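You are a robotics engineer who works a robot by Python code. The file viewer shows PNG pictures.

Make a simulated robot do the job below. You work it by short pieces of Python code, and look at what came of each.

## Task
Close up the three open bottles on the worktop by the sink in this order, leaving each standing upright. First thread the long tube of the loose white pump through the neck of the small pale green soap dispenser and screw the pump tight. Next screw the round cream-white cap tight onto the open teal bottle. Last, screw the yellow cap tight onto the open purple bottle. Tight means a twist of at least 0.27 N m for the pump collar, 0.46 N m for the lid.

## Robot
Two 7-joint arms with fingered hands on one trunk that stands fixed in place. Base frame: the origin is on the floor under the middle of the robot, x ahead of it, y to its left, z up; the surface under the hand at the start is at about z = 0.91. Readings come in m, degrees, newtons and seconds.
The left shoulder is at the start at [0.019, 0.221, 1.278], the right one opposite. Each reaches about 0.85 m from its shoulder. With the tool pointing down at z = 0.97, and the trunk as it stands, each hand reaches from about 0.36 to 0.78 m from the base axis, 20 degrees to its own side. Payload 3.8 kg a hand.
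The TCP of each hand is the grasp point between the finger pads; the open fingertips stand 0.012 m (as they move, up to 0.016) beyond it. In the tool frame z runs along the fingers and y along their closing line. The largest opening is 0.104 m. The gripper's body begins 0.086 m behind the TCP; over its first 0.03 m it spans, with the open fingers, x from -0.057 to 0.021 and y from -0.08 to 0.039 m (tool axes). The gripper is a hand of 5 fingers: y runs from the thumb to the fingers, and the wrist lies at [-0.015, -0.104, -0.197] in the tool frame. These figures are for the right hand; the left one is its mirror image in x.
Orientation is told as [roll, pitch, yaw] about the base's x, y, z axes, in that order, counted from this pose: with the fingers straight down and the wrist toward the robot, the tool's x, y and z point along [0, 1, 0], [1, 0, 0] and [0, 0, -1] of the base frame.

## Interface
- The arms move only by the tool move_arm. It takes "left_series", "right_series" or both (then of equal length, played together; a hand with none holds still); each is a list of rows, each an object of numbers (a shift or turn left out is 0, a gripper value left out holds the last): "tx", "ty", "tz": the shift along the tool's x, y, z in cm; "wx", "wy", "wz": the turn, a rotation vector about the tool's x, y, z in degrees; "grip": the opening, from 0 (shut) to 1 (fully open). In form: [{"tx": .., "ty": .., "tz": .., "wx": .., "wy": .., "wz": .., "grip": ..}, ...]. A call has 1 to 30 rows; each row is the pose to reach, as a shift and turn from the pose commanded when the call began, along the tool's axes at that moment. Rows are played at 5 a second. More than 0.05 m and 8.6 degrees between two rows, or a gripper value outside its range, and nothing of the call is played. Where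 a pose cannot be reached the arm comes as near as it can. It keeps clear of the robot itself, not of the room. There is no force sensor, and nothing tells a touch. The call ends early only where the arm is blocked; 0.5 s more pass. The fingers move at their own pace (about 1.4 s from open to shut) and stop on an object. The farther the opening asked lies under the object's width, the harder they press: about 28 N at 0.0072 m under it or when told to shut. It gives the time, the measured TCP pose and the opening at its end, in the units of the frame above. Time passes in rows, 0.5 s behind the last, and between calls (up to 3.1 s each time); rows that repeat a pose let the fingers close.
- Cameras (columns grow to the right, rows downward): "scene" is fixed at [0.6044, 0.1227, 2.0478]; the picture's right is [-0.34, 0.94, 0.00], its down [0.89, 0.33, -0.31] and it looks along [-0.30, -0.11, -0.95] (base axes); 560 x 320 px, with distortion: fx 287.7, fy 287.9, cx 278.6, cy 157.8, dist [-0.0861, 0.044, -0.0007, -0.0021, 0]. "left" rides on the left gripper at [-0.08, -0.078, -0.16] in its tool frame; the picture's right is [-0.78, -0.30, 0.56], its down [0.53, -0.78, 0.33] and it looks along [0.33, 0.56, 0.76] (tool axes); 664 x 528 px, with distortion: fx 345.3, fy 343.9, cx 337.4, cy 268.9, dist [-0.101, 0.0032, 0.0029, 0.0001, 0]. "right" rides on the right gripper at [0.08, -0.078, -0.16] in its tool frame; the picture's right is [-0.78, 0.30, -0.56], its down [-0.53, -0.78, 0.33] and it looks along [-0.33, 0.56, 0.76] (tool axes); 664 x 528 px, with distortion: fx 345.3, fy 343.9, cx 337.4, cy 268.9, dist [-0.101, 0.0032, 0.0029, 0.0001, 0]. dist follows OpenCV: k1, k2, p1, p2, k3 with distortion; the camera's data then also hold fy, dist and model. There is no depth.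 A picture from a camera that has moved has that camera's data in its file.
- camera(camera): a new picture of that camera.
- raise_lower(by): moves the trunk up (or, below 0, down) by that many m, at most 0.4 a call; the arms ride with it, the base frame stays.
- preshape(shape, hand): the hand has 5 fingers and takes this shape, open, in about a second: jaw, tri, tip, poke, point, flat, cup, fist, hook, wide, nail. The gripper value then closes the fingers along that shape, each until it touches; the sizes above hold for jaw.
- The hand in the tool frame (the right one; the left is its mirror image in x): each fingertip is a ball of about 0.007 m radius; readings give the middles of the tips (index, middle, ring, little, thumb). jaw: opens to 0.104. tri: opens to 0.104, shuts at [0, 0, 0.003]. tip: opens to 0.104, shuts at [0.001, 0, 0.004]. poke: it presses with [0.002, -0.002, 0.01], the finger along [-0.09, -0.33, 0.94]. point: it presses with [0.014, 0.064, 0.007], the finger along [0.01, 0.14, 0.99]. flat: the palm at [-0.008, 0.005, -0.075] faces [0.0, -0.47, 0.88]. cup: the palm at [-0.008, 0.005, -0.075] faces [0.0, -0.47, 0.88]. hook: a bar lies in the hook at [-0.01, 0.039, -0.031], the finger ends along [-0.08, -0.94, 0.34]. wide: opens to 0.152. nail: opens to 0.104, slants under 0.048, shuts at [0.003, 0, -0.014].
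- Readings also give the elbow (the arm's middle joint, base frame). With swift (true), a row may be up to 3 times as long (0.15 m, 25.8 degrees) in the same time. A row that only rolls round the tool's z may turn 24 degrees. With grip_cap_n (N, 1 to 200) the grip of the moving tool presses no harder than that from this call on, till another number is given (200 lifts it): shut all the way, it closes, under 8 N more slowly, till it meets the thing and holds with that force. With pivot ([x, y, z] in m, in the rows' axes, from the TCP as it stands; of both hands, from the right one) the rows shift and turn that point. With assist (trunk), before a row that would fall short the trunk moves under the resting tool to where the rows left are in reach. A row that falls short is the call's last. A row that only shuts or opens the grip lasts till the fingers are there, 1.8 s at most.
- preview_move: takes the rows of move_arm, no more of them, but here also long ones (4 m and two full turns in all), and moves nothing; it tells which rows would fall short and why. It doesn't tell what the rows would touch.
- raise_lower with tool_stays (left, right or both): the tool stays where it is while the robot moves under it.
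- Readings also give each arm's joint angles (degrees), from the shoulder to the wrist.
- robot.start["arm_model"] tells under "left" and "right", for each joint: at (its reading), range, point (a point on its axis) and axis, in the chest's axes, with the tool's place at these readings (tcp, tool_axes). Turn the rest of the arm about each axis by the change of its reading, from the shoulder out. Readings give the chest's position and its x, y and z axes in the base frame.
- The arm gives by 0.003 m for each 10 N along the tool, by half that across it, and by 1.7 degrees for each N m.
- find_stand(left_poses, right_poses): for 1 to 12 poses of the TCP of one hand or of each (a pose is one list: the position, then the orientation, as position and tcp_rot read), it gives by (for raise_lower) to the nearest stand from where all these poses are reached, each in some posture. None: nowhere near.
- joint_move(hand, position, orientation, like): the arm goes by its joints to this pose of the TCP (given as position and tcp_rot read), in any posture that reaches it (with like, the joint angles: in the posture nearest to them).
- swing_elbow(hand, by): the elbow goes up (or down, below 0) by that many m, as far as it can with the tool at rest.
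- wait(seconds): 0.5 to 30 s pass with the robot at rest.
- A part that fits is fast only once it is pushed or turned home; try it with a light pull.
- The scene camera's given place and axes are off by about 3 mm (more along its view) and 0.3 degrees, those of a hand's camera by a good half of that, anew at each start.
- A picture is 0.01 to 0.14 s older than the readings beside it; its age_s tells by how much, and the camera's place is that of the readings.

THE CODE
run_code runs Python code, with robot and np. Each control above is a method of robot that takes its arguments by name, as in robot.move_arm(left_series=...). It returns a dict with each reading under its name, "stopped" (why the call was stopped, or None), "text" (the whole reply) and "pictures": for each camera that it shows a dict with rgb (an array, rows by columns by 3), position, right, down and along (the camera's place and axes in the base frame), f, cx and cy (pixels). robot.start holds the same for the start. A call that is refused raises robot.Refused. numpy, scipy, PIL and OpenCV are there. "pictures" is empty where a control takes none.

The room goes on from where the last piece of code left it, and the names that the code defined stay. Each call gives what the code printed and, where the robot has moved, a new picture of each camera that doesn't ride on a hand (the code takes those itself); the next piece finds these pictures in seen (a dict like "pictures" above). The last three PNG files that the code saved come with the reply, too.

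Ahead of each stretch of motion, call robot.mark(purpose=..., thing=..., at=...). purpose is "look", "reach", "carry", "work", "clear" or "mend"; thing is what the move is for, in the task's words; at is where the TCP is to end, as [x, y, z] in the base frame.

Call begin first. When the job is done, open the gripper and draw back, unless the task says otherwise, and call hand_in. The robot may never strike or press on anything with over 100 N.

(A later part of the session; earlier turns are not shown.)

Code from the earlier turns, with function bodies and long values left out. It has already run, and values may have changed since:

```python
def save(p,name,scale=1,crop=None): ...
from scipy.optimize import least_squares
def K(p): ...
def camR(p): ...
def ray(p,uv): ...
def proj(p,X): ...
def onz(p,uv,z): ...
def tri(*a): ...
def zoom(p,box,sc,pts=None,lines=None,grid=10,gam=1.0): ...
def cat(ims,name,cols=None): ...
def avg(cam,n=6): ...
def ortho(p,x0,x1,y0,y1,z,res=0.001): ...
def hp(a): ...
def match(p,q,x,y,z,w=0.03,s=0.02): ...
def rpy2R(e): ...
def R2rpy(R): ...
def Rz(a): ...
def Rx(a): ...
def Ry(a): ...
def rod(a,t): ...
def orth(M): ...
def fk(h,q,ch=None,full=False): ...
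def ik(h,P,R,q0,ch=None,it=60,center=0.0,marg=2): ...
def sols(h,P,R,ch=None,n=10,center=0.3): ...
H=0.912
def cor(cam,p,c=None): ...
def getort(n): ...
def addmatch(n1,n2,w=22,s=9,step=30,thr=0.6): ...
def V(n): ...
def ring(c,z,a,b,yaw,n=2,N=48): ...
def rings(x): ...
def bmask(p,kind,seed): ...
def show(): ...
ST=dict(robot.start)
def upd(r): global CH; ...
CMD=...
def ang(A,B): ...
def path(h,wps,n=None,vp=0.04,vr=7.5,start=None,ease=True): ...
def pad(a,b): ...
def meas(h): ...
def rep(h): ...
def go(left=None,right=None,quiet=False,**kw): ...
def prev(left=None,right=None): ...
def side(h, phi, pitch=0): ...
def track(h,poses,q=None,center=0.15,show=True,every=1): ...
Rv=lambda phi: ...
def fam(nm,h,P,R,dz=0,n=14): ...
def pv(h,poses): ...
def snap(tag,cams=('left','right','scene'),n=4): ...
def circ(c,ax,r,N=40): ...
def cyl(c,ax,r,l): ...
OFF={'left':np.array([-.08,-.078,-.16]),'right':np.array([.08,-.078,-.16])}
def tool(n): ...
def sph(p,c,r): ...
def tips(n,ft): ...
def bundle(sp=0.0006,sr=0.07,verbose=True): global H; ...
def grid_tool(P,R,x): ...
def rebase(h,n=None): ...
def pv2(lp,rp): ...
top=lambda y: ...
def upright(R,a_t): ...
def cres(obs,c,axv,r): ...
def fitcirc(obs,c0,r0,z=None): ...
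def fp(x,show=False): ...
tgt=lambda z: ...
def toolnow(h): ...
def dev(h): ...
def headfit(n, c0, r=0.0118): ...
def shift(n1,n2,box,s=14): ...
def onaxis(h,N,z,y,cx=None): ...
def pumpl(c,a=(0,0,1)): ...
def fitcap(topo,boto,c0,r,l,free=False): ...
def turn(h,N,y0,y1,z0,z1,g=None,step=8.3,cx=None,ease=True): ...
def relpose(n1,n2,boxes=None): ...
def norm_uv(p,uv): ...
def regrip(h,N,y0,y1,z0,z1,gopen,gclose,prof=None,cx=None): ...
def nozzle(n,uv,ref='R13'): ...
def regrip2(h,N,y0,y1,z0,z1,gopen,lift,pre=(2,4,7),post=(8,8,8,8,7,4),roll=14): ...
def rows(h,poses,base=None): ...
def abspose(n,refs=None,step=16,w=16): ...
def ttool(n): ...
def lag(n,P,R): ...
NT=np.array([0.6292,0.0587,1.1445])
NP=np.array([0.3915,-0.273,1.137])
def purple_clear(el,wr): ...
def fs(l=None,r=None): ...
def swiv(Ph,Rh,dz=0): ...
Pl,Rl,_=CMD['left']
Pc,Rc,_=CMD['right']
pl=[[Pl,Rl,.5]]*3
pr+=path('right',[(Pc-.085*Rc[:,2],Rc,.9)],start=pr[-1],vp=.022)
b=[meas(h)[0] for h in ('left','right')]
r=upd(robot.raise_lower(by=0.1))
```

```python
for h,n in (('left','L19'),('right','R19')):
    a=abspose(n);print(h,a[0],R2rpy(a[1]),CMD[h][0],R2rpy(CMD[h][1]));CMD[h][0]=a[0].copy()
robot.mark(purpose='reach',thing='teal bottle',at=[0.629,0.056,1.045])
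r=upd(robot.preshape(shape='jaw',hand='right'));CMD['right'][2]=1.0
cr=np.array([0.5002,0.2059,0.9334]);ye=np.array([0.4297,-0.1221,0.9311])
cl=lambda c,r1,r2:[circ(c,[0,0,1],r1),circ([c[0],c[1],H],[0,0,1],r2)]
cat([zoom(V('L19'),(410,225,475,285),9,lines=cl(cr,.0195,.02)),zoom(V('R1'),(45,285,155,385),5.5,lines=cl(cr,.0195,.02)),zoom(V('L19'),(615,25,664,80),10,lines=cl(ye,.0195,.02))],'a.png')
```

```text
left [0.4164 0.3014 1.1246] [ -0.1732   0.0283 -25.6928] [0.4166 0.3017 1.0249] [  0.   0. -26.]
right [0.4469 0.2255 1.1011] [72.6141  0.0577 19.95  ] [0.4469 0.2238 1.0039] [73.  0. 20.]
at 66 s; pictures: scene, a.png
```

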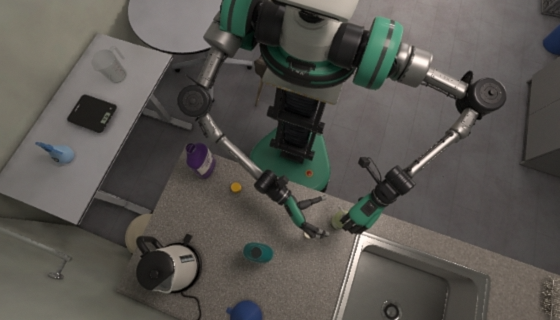

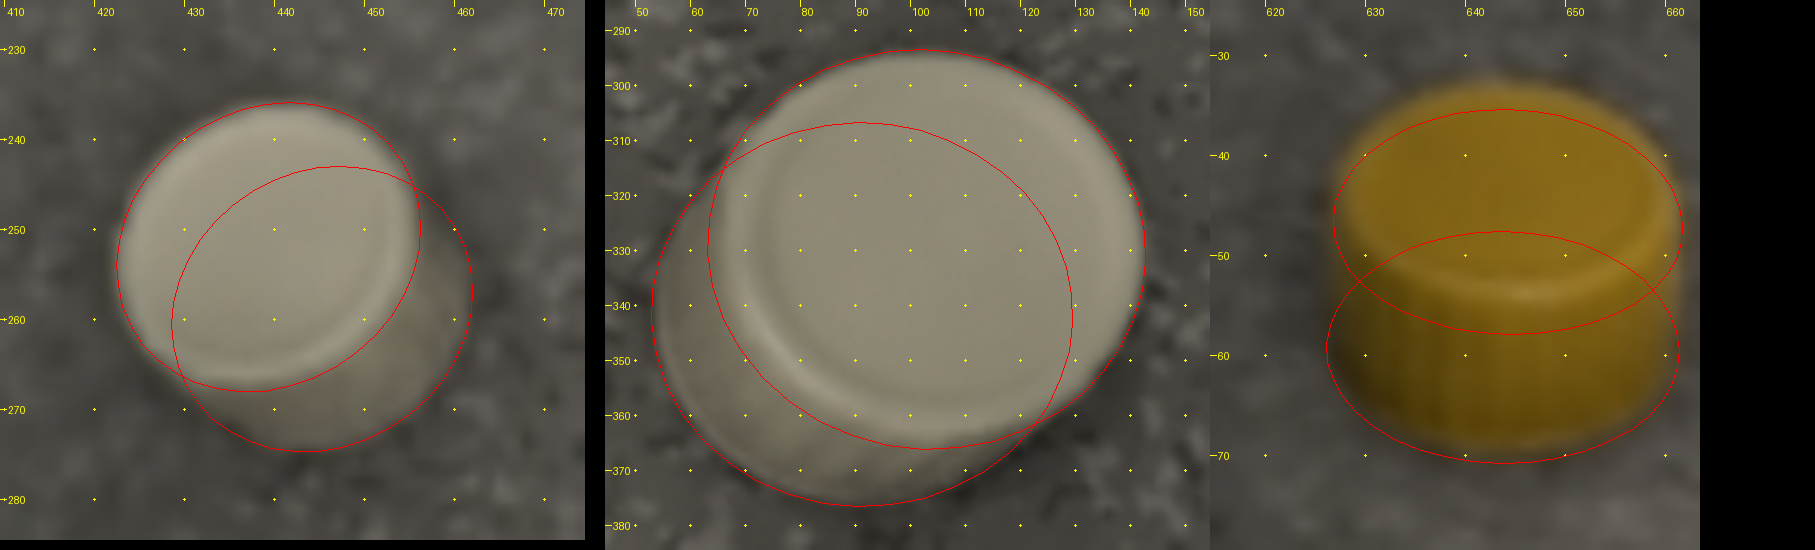

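```python
PHI=97
Rh=side('right',PHI,33);dirn=np.array([np.cos(np.radians(PHI)),np.sin(np.radians(PHI)),0])
Ph=np.array([NT[0],NT[1],1.043])-0.006*dirn
Pc,Rc,_=CMD['right']
pre=Ph-0.09*Rh[:,2]
pr=path('right',[(np.array([0.485,0.06,1.11]),side('right',103,26),1),(np.array([0.54,-0.025,1.11]),Rh,1),(pre,Rh,.95)],vp=.036)
CAP=np.array([0.5002,0.2059]);YC=58
Pa,Ra=onaxis('left',CAP,0.98,YC)
pl=path('left',[(np.array([0.46,0.265,1.115]),top(10),.55),(Pa+[-.005,.005,.06],top(45),.58),(Pa,Ra,.58)],vp=.03,vr=7)
print(len(pr),len(pl),pre,pv2(pl,pr))
for a_,b_ in zip(*pad(pl,pr)): print(a_[0].round(3),(a_[0]+a_[1]@OFF['left']).round(3),'|',b_[0].round(3),(b_[0]+b_[1]@OFF['right']).round(3))
o=track('right',pr+[[Ph,Rh]],center=0.0,every=4);print([round(purple_clear(x[1][3],x[1][5]),3) for x in o])
```

```text
12 14 [ 0.6391 -0.0222  1.092 ] every row is in reach
[0.421 0.299 1.125] [0.319 0.254 1.285] | [0.448 0.206 1.103] [0.416 0.06  1.228]
[0.43  0.293 1.124] [0.333 0.236 1.284] | [0.453 0.171 1.105] [0.416 0.03  1.235]
[0.438 0.286 1.122] [0.349 0.219 1.282] | [0.46  0.136 1.108] [0.419 0.    1.241]
[0.446 0.279 1.12 ] [0.366 0.202 1.28 ] | [0.47  0.102 1.109] [ 0.425 -0.029  1.247]
[0.454 0.271 1.117] [0.383 0.185 1.277] | [0.482 0.069 1.11 ] [ 0.432 -0.057  1.251]
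[0.462 0.263 1.114] [0.402 0.169 1.274] | [0.494 0.035 1.11 ] [ 0.439 -0.083  1.255]
[0.47  0.252 1.106] [0.421 0.151 1.266] | [0.51  0.003 1.11 ] [ 0.45  -0.108  1.259]
[0.478 0.239 1.094] [0.442 0.133 1.254] | [ 0.533 -0.023  1.11 ] [ 0.468 -0.125  1.263]
[0.486 0.226 1.077] [0.463 0.117 1.237] | [ 0.568 -0.025  1.107] [ 0.501 -0.124  1.261]
[0.493 0.216 1.058] [0.482 0.104 1.218] | [ 0.603 -0.024  1.1  ] [ 0.536 -0.124  1.254]
[0.497 0.21  1.038] [0.5   0.098 1.198] | [ 0.627 -0.023  1.095] [ 0.561 -0.122  1.249]
[0.5   0.206 1.01 ] [0.515 0.095 1.17 ] | [ 0.639 -0.022  1.092] [ 0.573 -0.122  1.246]
[0.501 0.205 0.99 ] [0.524 0.096 1.15 ] | [ 0.639 -0.022  1.092] [ 0.573 -0.122  1.246]
[0.502 0.205 0.98 ] [0.528 0.096 1.14 ] | [ 0.639 -0.022  1.092] [ 0.573 -0.122  1.246]
0 [  71.   17. -105.   81. -117.   -8.  -90.] e 0.0 elbow [ 0.279 -0.281  1.28 ] wrist [ 0.413 -0.01   1.149]
4 [  83.   37. -114.   94. -118.   -8.  -87.] e 0.0 elbow [ 0.256 -0.374  1.336] wrist [ 0.423 -0.135  1.181]
8 [  99.   33. -135.   82. -123.  -17.  -70.] e 0.0 elbow [ 0.267 -0.36   1.397] wrist [ 0.485 -0.21   1.202]
12 [  84.    7. -140.   45. -124.  -26.  -56.] e 0.0 elbow [ 0.298 -0.237  1.326] wrist [ 0.547 -0.132  1.138]
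[np.float64(0.094), np.float64(0.083), np.float64(0.08), np.float64(0.071), np.float64(0.06), np.float64(0.053), np.float64(0.047), np.float64(0.049), np.float64(0.065), np.float64(0.078), np.float64(0.085), np.float64(0.09), np.float64(0.086)]
at 66 s; pictures: scene
```

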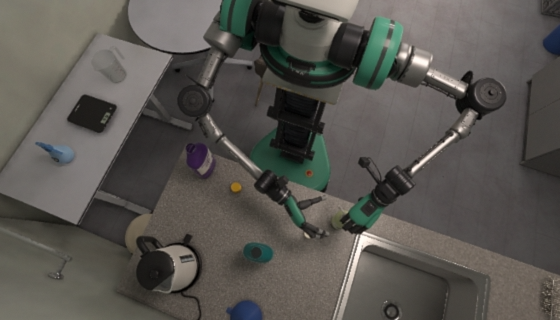

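```python
robot.mark(purpose='reach',thing='cream-white cap and teal bottle',at=[0.502,0.205,0.928])
r=go(left=pl,right=pr)
snap('20',n=3)
lag('L20',*CMD['left'][:2]);lag('R20',*CMD['right'][:2])
cat([zoom(V('L20'),(240,200,500,460),3.5,lines=cl(cr,.0198,.0198),grid=20),zoom(V('R20'),(150,130,450,430),3,lines=rings([NT[0],NT[1],100,.048,.03,.049,.031,1.075,1.135,NT[2],.0168,2.4]),grid=20,gam=.8)],'a.png')
```

```text
t 69.8 chest [-0.0288, 0.0004, 1.3808]
left pos [0.5012 0.206  0.9802] rot [0.1, 0.2, 57.9] err mm [-0.7  1.2  0.2] err deg(base) [-0.12  0.19 -0.1 ] open 0.0594 
   q [31.4, 24.5, -44.4, 90.5, 1.4, -100.8, 91.9] elbow [0.1707, 0.3233, 1.1586]
right pos [ 0.6392 -0.0231  1.0944] rot [56.8, -0.2, 7.0] err mm [ 0.1 -0.9  2.4] err deg(base) [-0.17 -0.22 -0.  ] open 0.0956 
   q [91.7, 18.9, -137.9, 54.7, -134.6, -28.2, -49.7] elbow [0.2943, -0.2965, 1.3692]
code9:18: RuntimeWarning: overflow encountered in cast
  uv=uv.reshape(X.shape+(2,)).astype(np.float32)
L20 dev mm [0.88 0.62 2.07] deg [-0.09  0.01 -0.13]
R20 dev mm [0.02 1.66 3.57] deg [-0.25 -0.16 -0.15]
at 70 s; pictures: scene, a.png
```

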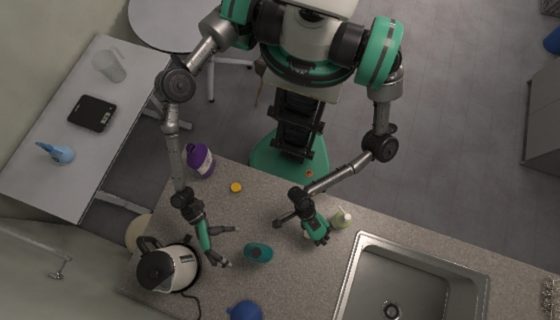

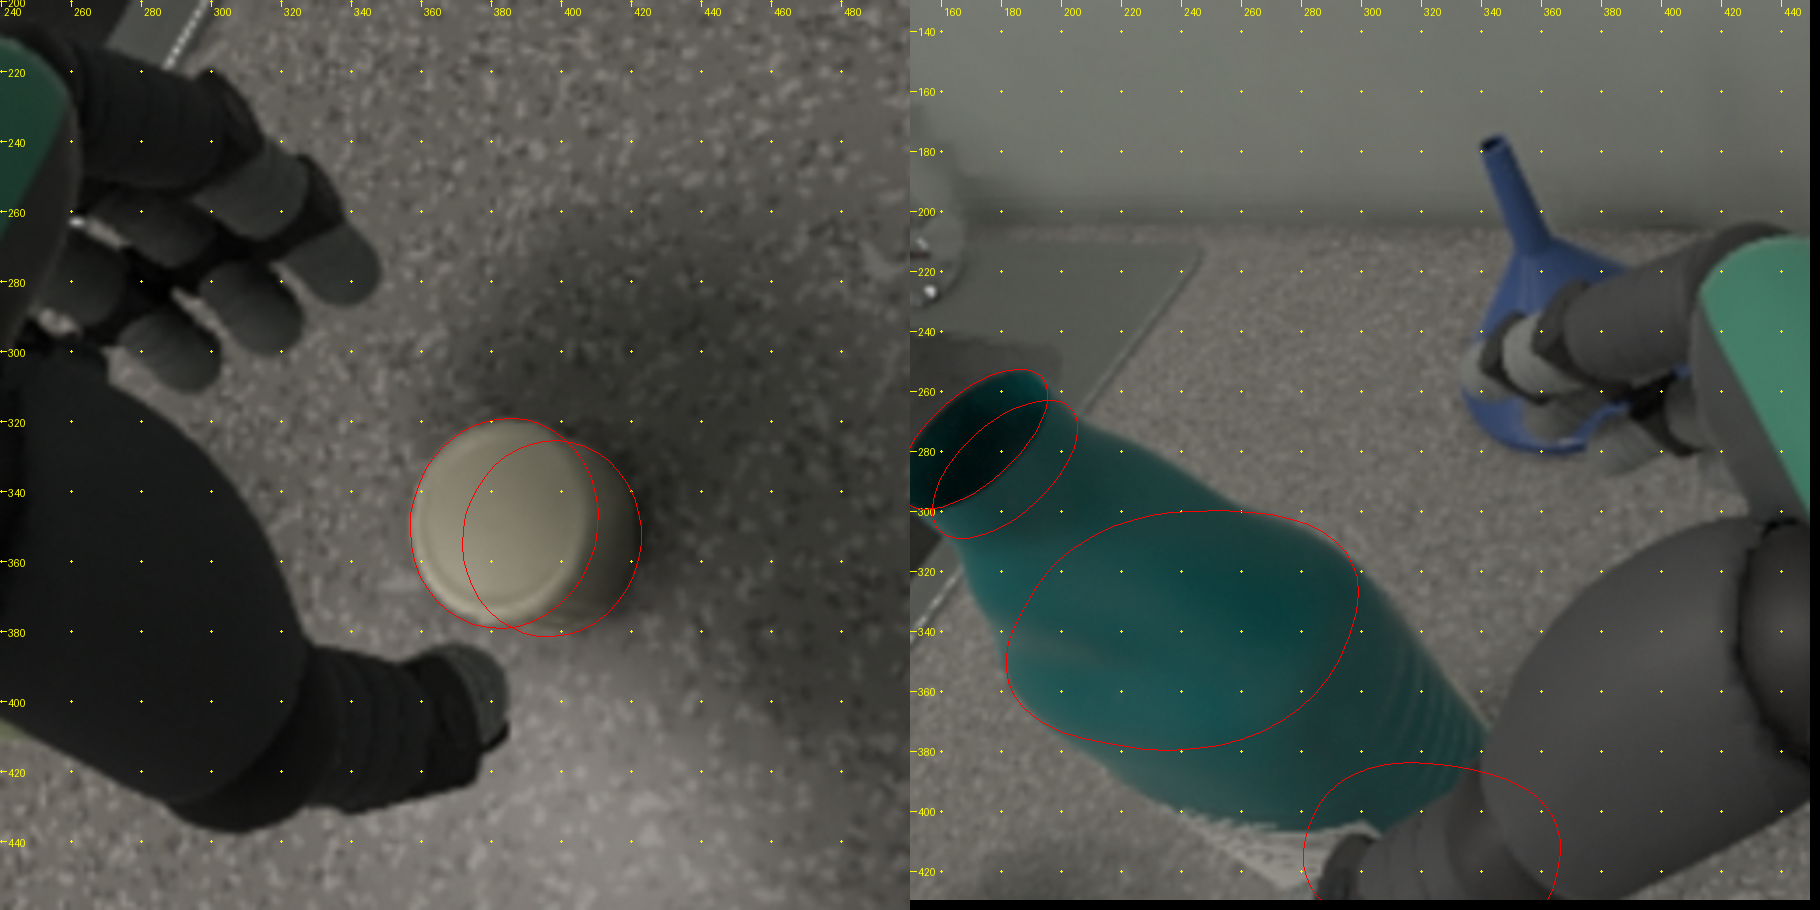

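```python
CMD['left'][0]=CMD['left'][0]+[.0007,.0005,.0018];CMD['right'][0]=CMD['right'][0]+[0,.001,.003]
Pa,Ra=onaxis('left',CAP,0.928,YC)
pl=path('left',[(Pa,Ra,.55)],n=6)+[[Pa,Ra,.45],[Pa,Ra,.35],[Pa,Ra,.22]]
pr=path('right',[(Ph,Rh,.85)],n=6)+[[Ph,Rh,.72],[Ph,Rh,.6],[Ph,Rh,.42]]
pl+=[pl[-1]];pr+=[pr[-1]]
print(pv2(pl,pr))
r=go(left=pl,right=pr,grip_cap_n=200);print(r['left_fingertips'],r['right_fingertips'])
snap('21',('left','right'),n=3)
lag('L21',*CMD['left'][:2]);lag('R21',*CMD['right'][:2])
cat([zoom(V('L21'),(240,200,500,460),3.5,lines=cl(cr,.0198,.0198),grid=20,gam=.8),zoom(V('R21'),(90,90,450,430),2.8,lines=rings([NT[0],NT[1],100,.048,.03,.049,.031,1.075,1.135,NT[2],.0168,2.4]),grid=20,gam=.8)],'a.png')
```

```text
every row is in reach
t 73.3 chest [-0.029, 0.0004, 1.3803]
left pos [0.5012 0.2043 0.9275] rot [0.1, 0.2, 57.9] err mm [-0.7 -0.5 -0.5] err deg(base) [-0.12  0.19 -0.1 ] open 0.0328 
   q [29.1, 22.4, -45.9, 83.2, -1.2, -93.5, 94.5] elbow [0.1617, 0.3144, 1.1529]
right pos [0.6293 0.051  1.0421] rot [57.0, -0.3, 6.9] err mm [-0.6 -1.7 -0.9] err deg(base) [ 0.04 -0.3  -0.1 ] open 0.0492 
   q [81.9, 9.2, -133.2, 45.2, -132.3, -24.1, -53.8] elbow [0.2934, -0.2481, 1.3199]
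[[-0.0062, 0.0241, 0.0029], [0.0113, 0.0253, 0.0035], [0.028, 0.0208, 0.0005], [0.0417, 0.0225, -0.0115], [-0.0001, -0.0218, 0.0018]] [[0.0062, 0.0358, 0.004], [-0.0106, 0.0353, 0.0041], [-0.0279, 0.0348, -0.0003], [-0.0419, 0.0317, -0.0118], [-0.0002, -0.0334, 0.0029]]
L21 dev mm [-0.18 -0.38  0.9 ] deg [-0.12 -0.04 -0.18]
R21 dev mm [-0.23 -0.32  0.15] deg [-0.14 -0.26 -0.04]
at 73 s; pictures: scene
```

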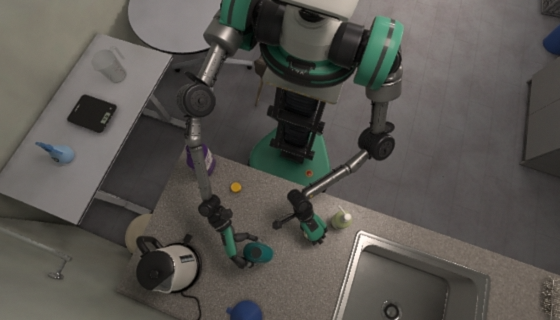

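View /workdir/runs/start0/a.png

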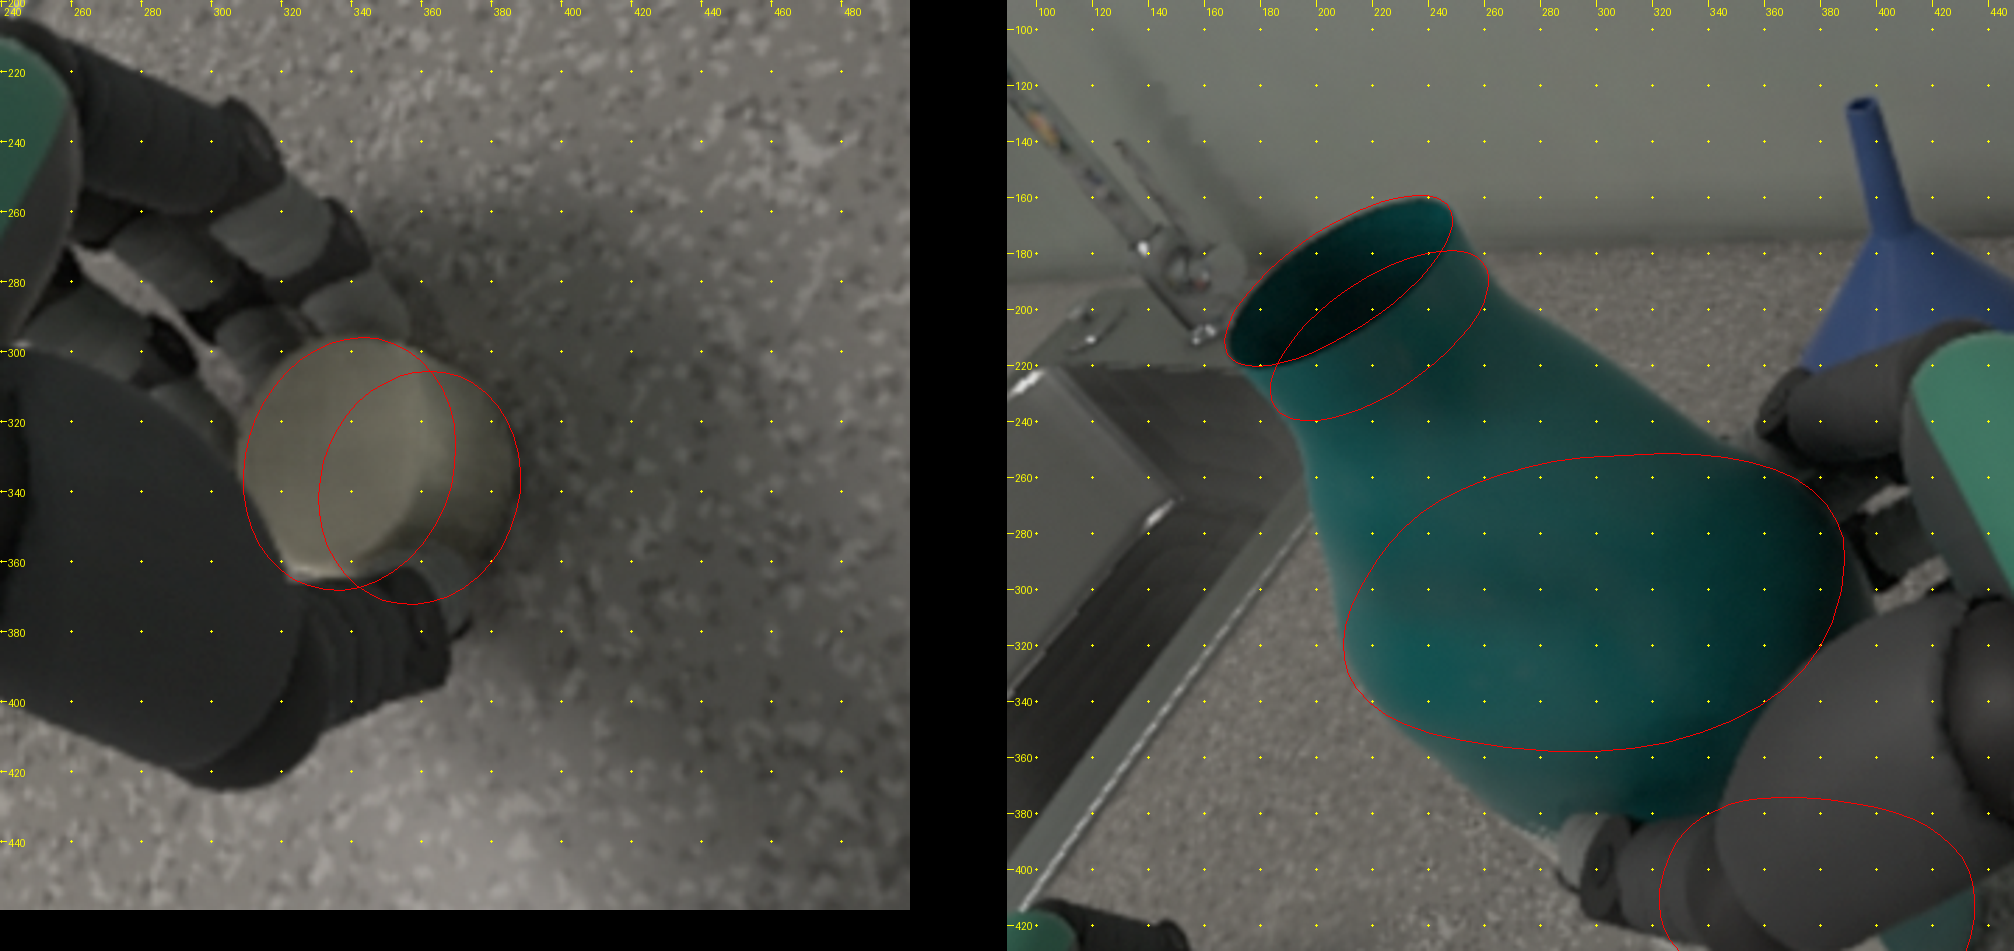

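```python
def carry(y0,z=1.171):
    Pa,Ra=onaxis('left',NT,z,y0)
    return path('left',[(np.array([0.504,0.202,1.0]),None,None),(np.array([0.53,0.165,1.15]),top((YC+y0)/2),None),(np.array([0.595,0.095,1.185]),Ra,None),(Pa,Ra,None)],vp=.034)
for y0,y1 in ((58,-70),(62,-75),(66,-80),(70,-85)):
    p=carry(y0);print(y0,y1,len(p),pv('left',p+[[*onaxis('left',NT,1.143,yy),.2] for yy in np.linspace(y0,y1,8)]))
    for yy in (y0,y1):
        P,R=onaxis('left',NT,1.143,yy);print('   ',np.linalg.norm(P+R@[.015,-.104,-.197]-fk('left',ST['left_joint angles'],None,True)[2][1]).round(4))
```

```text
58 -70 13 every row is in reach
    0.6052
    0.5995
62 -75 13 every row is in reach
    0.6123
    0.6083
66 -80 13 every row is in reach
    0.6195
    0.6172
70 -85 13 left hand would fall short: row 14, 15, 16, 17, 18, 19, 20, 21 (row 14: joint 2 at its end (1 is at the shoulder); short by 0.028 m and 0.0 degrees; the last pose is in reach with the trunk moved by -0.05 m; with assist the robot 
    0.6268
    0.6263
at 73 s; pictures: scene
```

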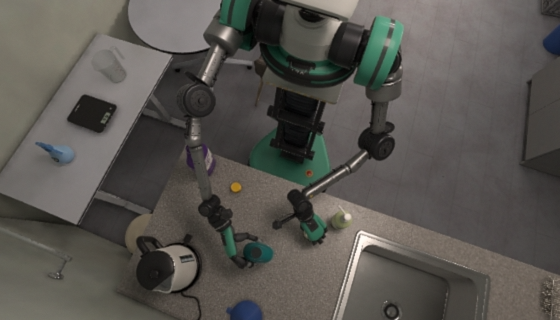

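```python
YT0=60;YT1=-74
robot.mark(purpose='carry',thing='cream-white cap',at=[0.631,0.058,1.147])
r=go(left=carry(YT0));print(r['left_fingertips'])
snap('22',('left','right'),n=4)
lag('L22',*CMD['left'][:2]);lag('R22',*CMD['right'][:2]);print(relpose('R21','R22'))
P,R=ttool('L22');cc=P+R@[0.002,0,0.0058]
ln=cyl(cc,R[:,2],.0198,.023)+[circ(NT,[0,0,1],.0168)]
cat([zoom(V('L22'),(280,270,440,420),5.5,lines=ln,gam=.8),zoom(V('R22'),(70,30,290,260),4.4,lines=ln,gam=.8)],'a.png')
```

```text
t 76.6 chest [-0.0315, 0.0004, 1.3782]
left pos [0.6292 0.0589 1.1741] rot [0.1, 0.0, 60.1] err mm [-1.7  1.2  3.1] err deg(base) [0.05 0.09 0.1 ] open 0.0308 
   q [83.8, -5.4, -74.8, 36.3, 36.7, -99.6, 95.7] elbow [0.2996, 0.1649, 1.3558]
[[-0.0063, 0.0242, 0.004], [0.0118, 0.0257, 0.0034], [0.0283, 0.0195, 0.0002], [0.0417, 0.0225, -0.0115], [-0.0002, -0.0214, 0.0026]]
L22 dev mm [-0.37  1.36  3.11] deg [ 0.17 -0.08  0.09]
R22 dev mm [-0.21 -0.78 -0.09] deg [-0.17 -0.23 -0.14]
('shift mm', array([-0.08, -0.38, -0.23]), 'turn deg', array([-0.036, -0.006, -0.104]), 758, 0.185)
at 77 s; pictures: scene, a.png
```

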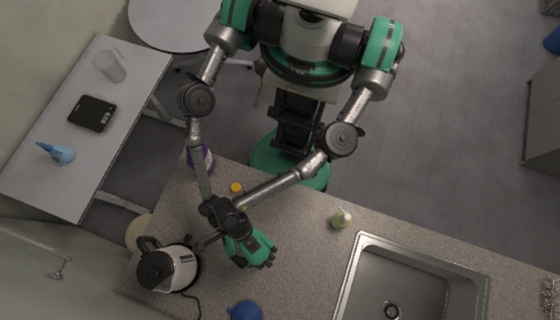

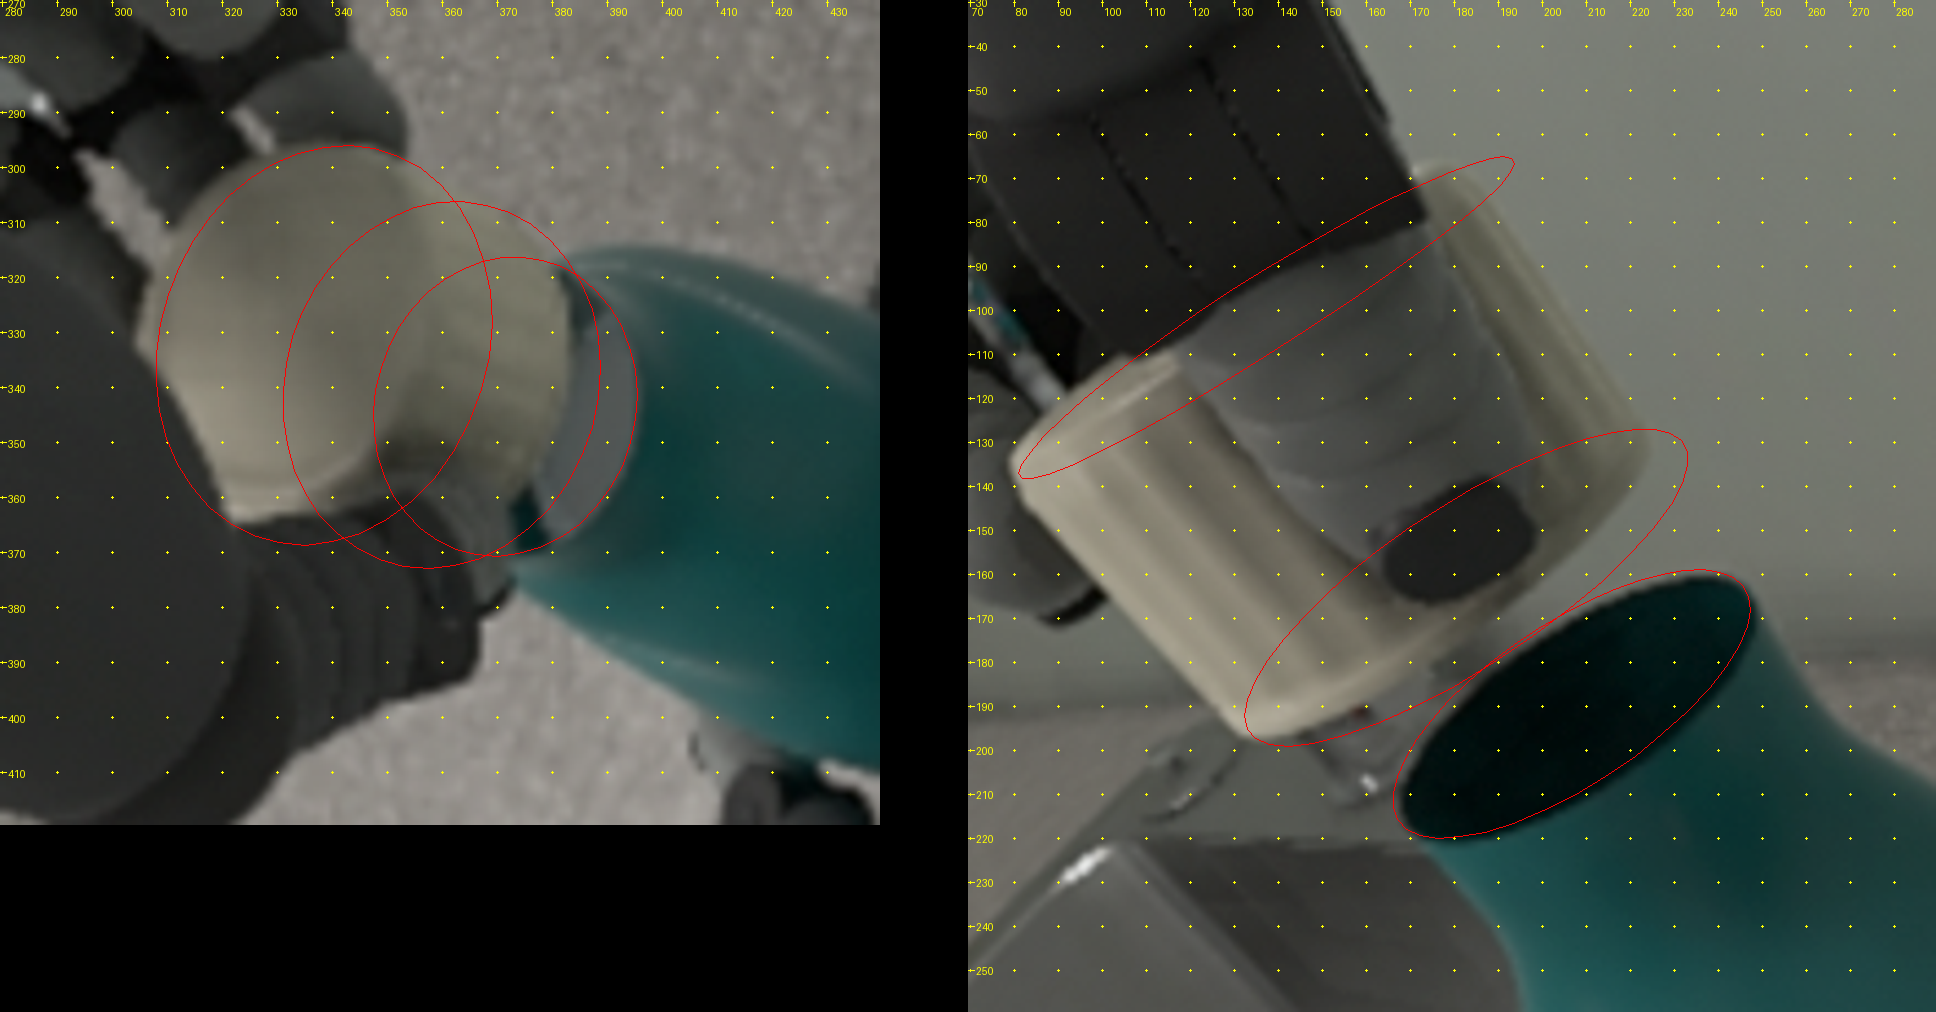

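```python
nobs=[('R22',[(167.5,211),(247,168),(236,160.3),(178,221),(212,209.5),(190,183),(230,195.5),(210,168)]),('L22',[(395.3,340),(391,357),(380,369),(390,324)])]
xn,e=fitcirc(nobs,NT,.0168);print('neck',xn,e)
def fitcyl(topo,boto,sides,c0,r0,l0,rt=0.0012):
    def f(x):
        a=np.array([x[3],x[4],1]);a/=np.linalg.norm(a);r,l=x[5:7];o=[]
        for n,uvs in sides:
            for uv in uvs:
                oo,d=ray(V(n),uv);m=np.cross(d,a);o.append((abs((x[:3]-oo)@m)/np.linalg.norm(m)-r)*345/np.linalg.norm(x[:3]-oo))
        return np.r_[cres(topo,x[:3]+a*(l/2-rt),a,r-rt*.5),cres(boto,x[:3]-a*l/2,a,r),o,x[3:5]/.1,(r-r0)/.0005,(l-l0)/.001]
    s=least_squares(f,np.r_[c0,0,0,r0,l0],x_scale=[.001]*3+[.01]*2+[.001]*2);x=s.x;a=np.array([x[3],x[4],1]);a/=np.linalg.norm(a)
    print('cap',x[:3],'tilt',np.degrees(x[3:5]),'r,l',x[5:],'res',np.abs(s.fun).mean().round(2),'sd tilt',np.degrees(np.sqrt(np.diag(np.linalg.inv(s.jac.T@s.jac)))[3:5]*.6));return x[:3],a,x[5],x[6]
cc,ca,cr_,cl_=fitcyl([('R22',[(80,133),(90,121),(102,112),(173,67),(180,66)]),('L22',[(304.5,330),(307,318),(315,306),(327,298),(340,295.5)])],
 [('R22',[(133,197),(150,194),(190,169),(210,153),(222,139),(224.5,131)]),('L22',[(383.5,332),(382,345),(378,355),(380,318),(373,310)])],
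 [('R22',[(82,145),(105,169),(128,193),(190,78),(207,103),(222,125)]),('L22',[(355,299.5),(366,305.5)])],cc,.0195,.023)
P,R=ttool('L22');print('in tool',R.T@(cc-P),R.T@ca)
ln=cyl(cc,ca,cr_,cl_)+[circ(xn[:3],[0,0,1],xn[3])]
cat([zoom(V('L22'),(280,270,440,420),5.5,lines=ln,gam=.8),zoom(V('R22'),(70,30,290,260),4.4,lines=ln,gam=.8)],'a.png')
```

```text
neck [0.6291 0.0586 1.1439 0.0166] 0.47
cap [0.6285 0.0629 1.17  ] tilt [0.2291 2.3252] r,l [0.0194 0.0248] res 0.38 sd tilt [0.2964 0.3456]
in tool [0.0037 0.0023 0.0041] [ 0.017   0.0404 -0.999 ]
at 77 s; pictures: a.png
```

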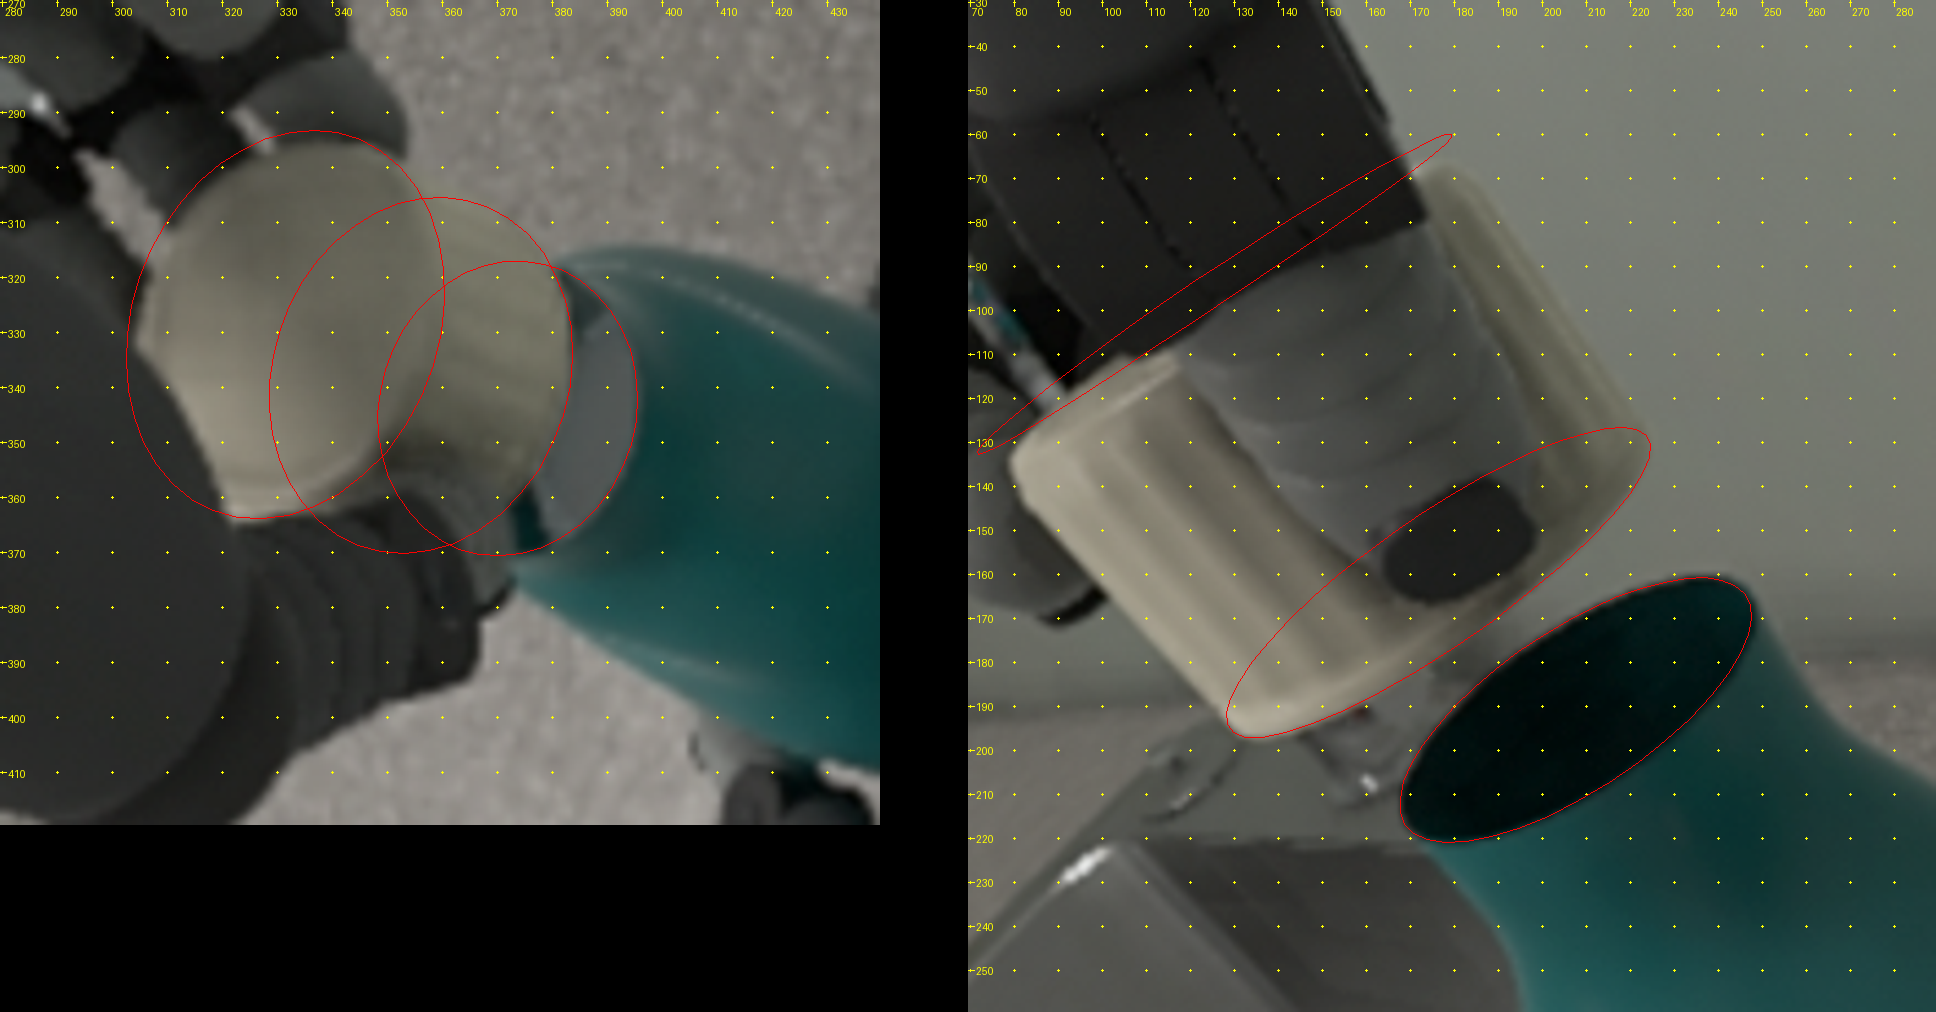

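```python
NT=xn[:3].copy()
P,R=ttool('L22');c_t=R.T@(cc-P);a_t=R.T@ca
CMD['left'][0]=P.copy();CMD['left'][1]=R.copy()
Rl0=upright(R,a_t)
def cappose(y,zc,N=None,y0=60): 
    N=NT if N is None else N
    R=Rz(y-y0)@Rl0;return np.array([N[0],N[1],zc])-R@c_t,R
def capturn(y0,y1,z0,z1,g,step=8.2,**k):
    n=int(np.ceil(abs(y1-y0)/step+.5));w=np.ones(n);w[0]=.7;w[-1]=.7
    return [[*cappose(y0+(y1-y0)*s,z0+(z1-z0)*s,**k),g] for s in np.cumsum(w)/w.sum()]
g=.22
p=[[*cappose(58,zc),g] for zc in (1.167,1.163,1.159,1.155,1.151,1.147,1.1435)]
print(pv('left',p+capturn(58,-74,1.14,1.138,g)))
r=go(left=p)
snap('23',('left','right'),n=4)
lag('L23',*CMD['left'][:2]);print(relpose('R22','R23'),'in hand',shift('L22','L23',(306,296,350,345)))
ln=cyl(np.array([NT[0],NT[1],1.1435]),[0,0,1],cr_,cl_)
cat([zoom(V('L23'),(280,270,440,420),5.5,gam=.8),zoom(V('R23'),(90,70,310,300),4.4,lines=ln,gam=.8)],'a.png')
```

```text
every row is in reach
t 78.4 chest [-0.0338, -0.0006, 1.3776]
left pos [0.6304 0.0508 1.1661] rot [0.3, -2.2, 58.1] err mm [-0.6 -3.7 18.7] err deg(base) [-0.46 -0.51  0.01] open 0.0368 
   q [85.5, -6.6, -83.3, 34.9, 42.8, -96.6, 96.7] elbow [0.2959, 0.1586, 1.3609]
L23 dev mm [-1.36 -1.7  19.15] deg [-0.44 -0.63  0.16]
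('shift mm', array([-1.55,  0.01,  0.73]), 'turn deg', array([-0.074, -0.094, -0.203]), 896, 0.105) in hand (-5.6, -8.17, 0.863)
at 78 s; pictures: scene, a.png
```

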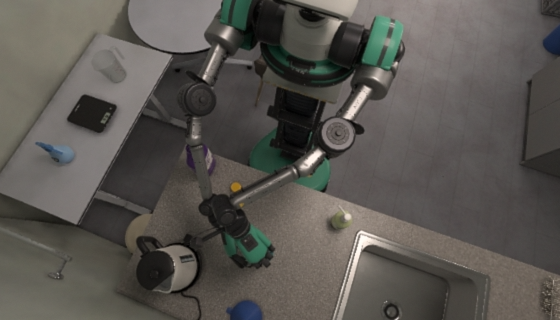

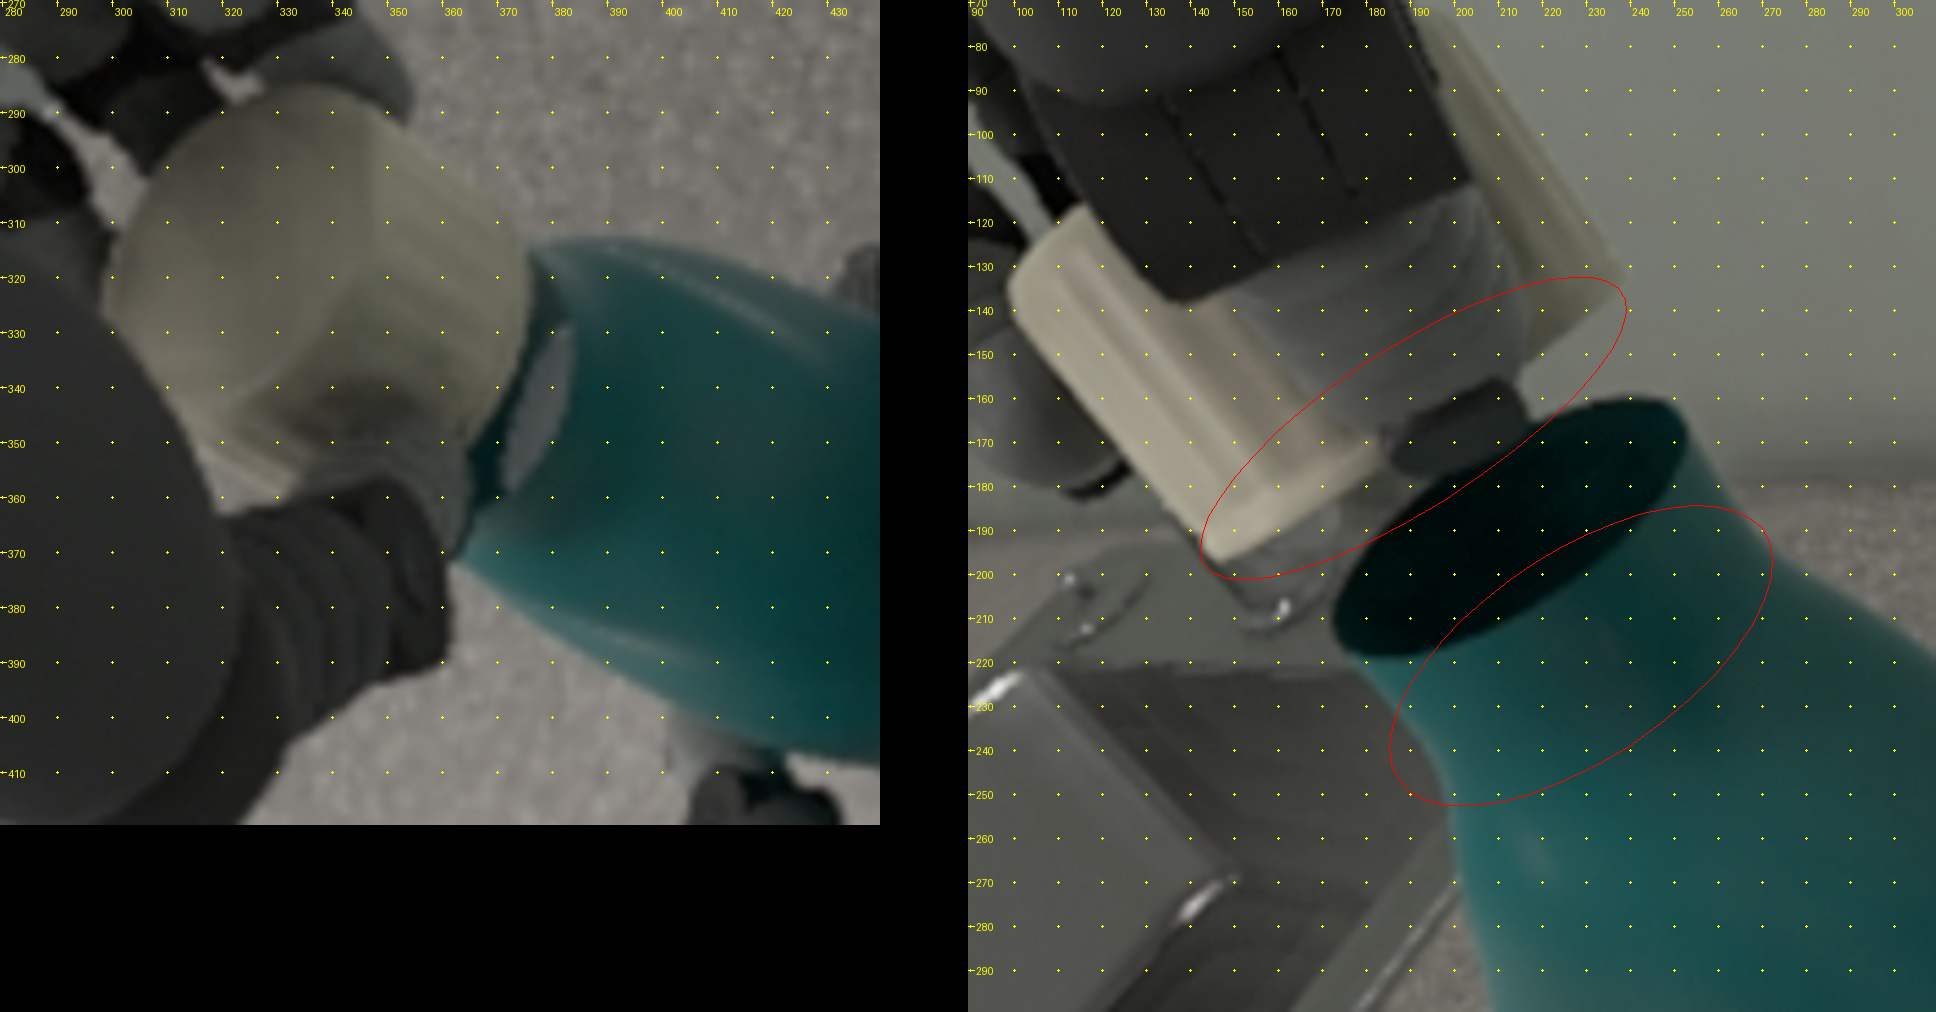

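```python
print(r['text'])
cc3,ca3,_,_=fitcyl([('R23',[(99,132),(106,123),(115,116)]),('L23',[(298.5,325),(302,308),(313,294),(333,285)])],
 [('R23',[(147,196.5),(165,186),(183,172),(215,152),(230,141),(238,131)]),('L23',[(376,322),(374,336),(369,346),(373,309)])],
 [('R23',[(101,141),(120,163),(143,193),(200,77),(218,103),(236,128)]),('L23',[(347,288),(360,295)])],cc,.0194,.0245)
P,R=ttool('L23');print('in tool',R.T@(cc3-P),R.T@ca3)
print(fitcirc([('R23',[(172.5,211),(253,169),(241,160),(184,219),(217,208),(195,182),(235,195)]),('L23',[(384,333),(381,350),(372,362),(380,318)])],NT,.0166))
save(V('R23'),'r.png',1.5);save(V('L23'),'l.png',1.5)
cat([zoom(V('R21'),(120,80,300,260),5,gam=.5),zoom(V('R23'),(120,80,300,260),5,gam=.5)],'a.png')
```

```text
time: 78.4
left_position: [0.6304, 0.0508, 1.1661]
left_tcp_rot: [0.3, -2.2, 58.1]
left_opening: 0.0368
left_shape: jaw
left_fingertips: [[-0.0075, 0.0279, 0.0049], [0.0122, 0.0297, 0.0044], [0.0279, 0.0198, -0.0004], [0.0417, 0.0225, -0.0115], [0.0011, -0.0154, -0.001]]
left_joint angles: [85.5, -6.6, -83.3, 34.9, 42.8, -96.6, 96.7]
left_elbow: [0.2959, 0.1586, 1.3609]
right_position: [0.6284, 0.0489, 1.0425]
right_tcp_rot: [56.8, -0.4, 6.6]
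right_opening: 0.0501
right_shape: jaw
right_fingertips: [[0.0054, 0.0378, 0.0039], [-0.0113, 0.0369, 0.0042], [-0.0281, 0.036, 0.0001], [-0.0419, 0.0317, -0.0118], [0.0, -0.0333, 0.0032]]
right_joint angles: [82.2, 9.2, -133.3, 45.3, -132.3, -23.7, -53.4]
right_elbow: [0.2977, -0.2463, 1.3157]
left joints allow a turn about the tool's z of: [130.0, 0.0]
trunk travel left (down, up): [-0.45, 0.006]
chest position: [-0.0338, -0.0006, 1.3776]
chest axes: [[1.0, 0.0, 0.003], [0.0, 1.0, 0.0002], [-0.003, -0.0002, 1.0]]
cap [0.6312 0.0608 1.1681] tilt [ 5.8549 12.1997] r,l [0.0192 0.0247] res 0.75 sd tilt [0.4544 0.6061]
in tool [ 0.0028  0.0076 -0.0012] [ 0.028   0.2671 -0.9633]
(array([0.6291, 0.056 , 1.1451, 0.0165]), np.float64(0.61))
at 78 s; pictures: r.png, l.png, a.png
```

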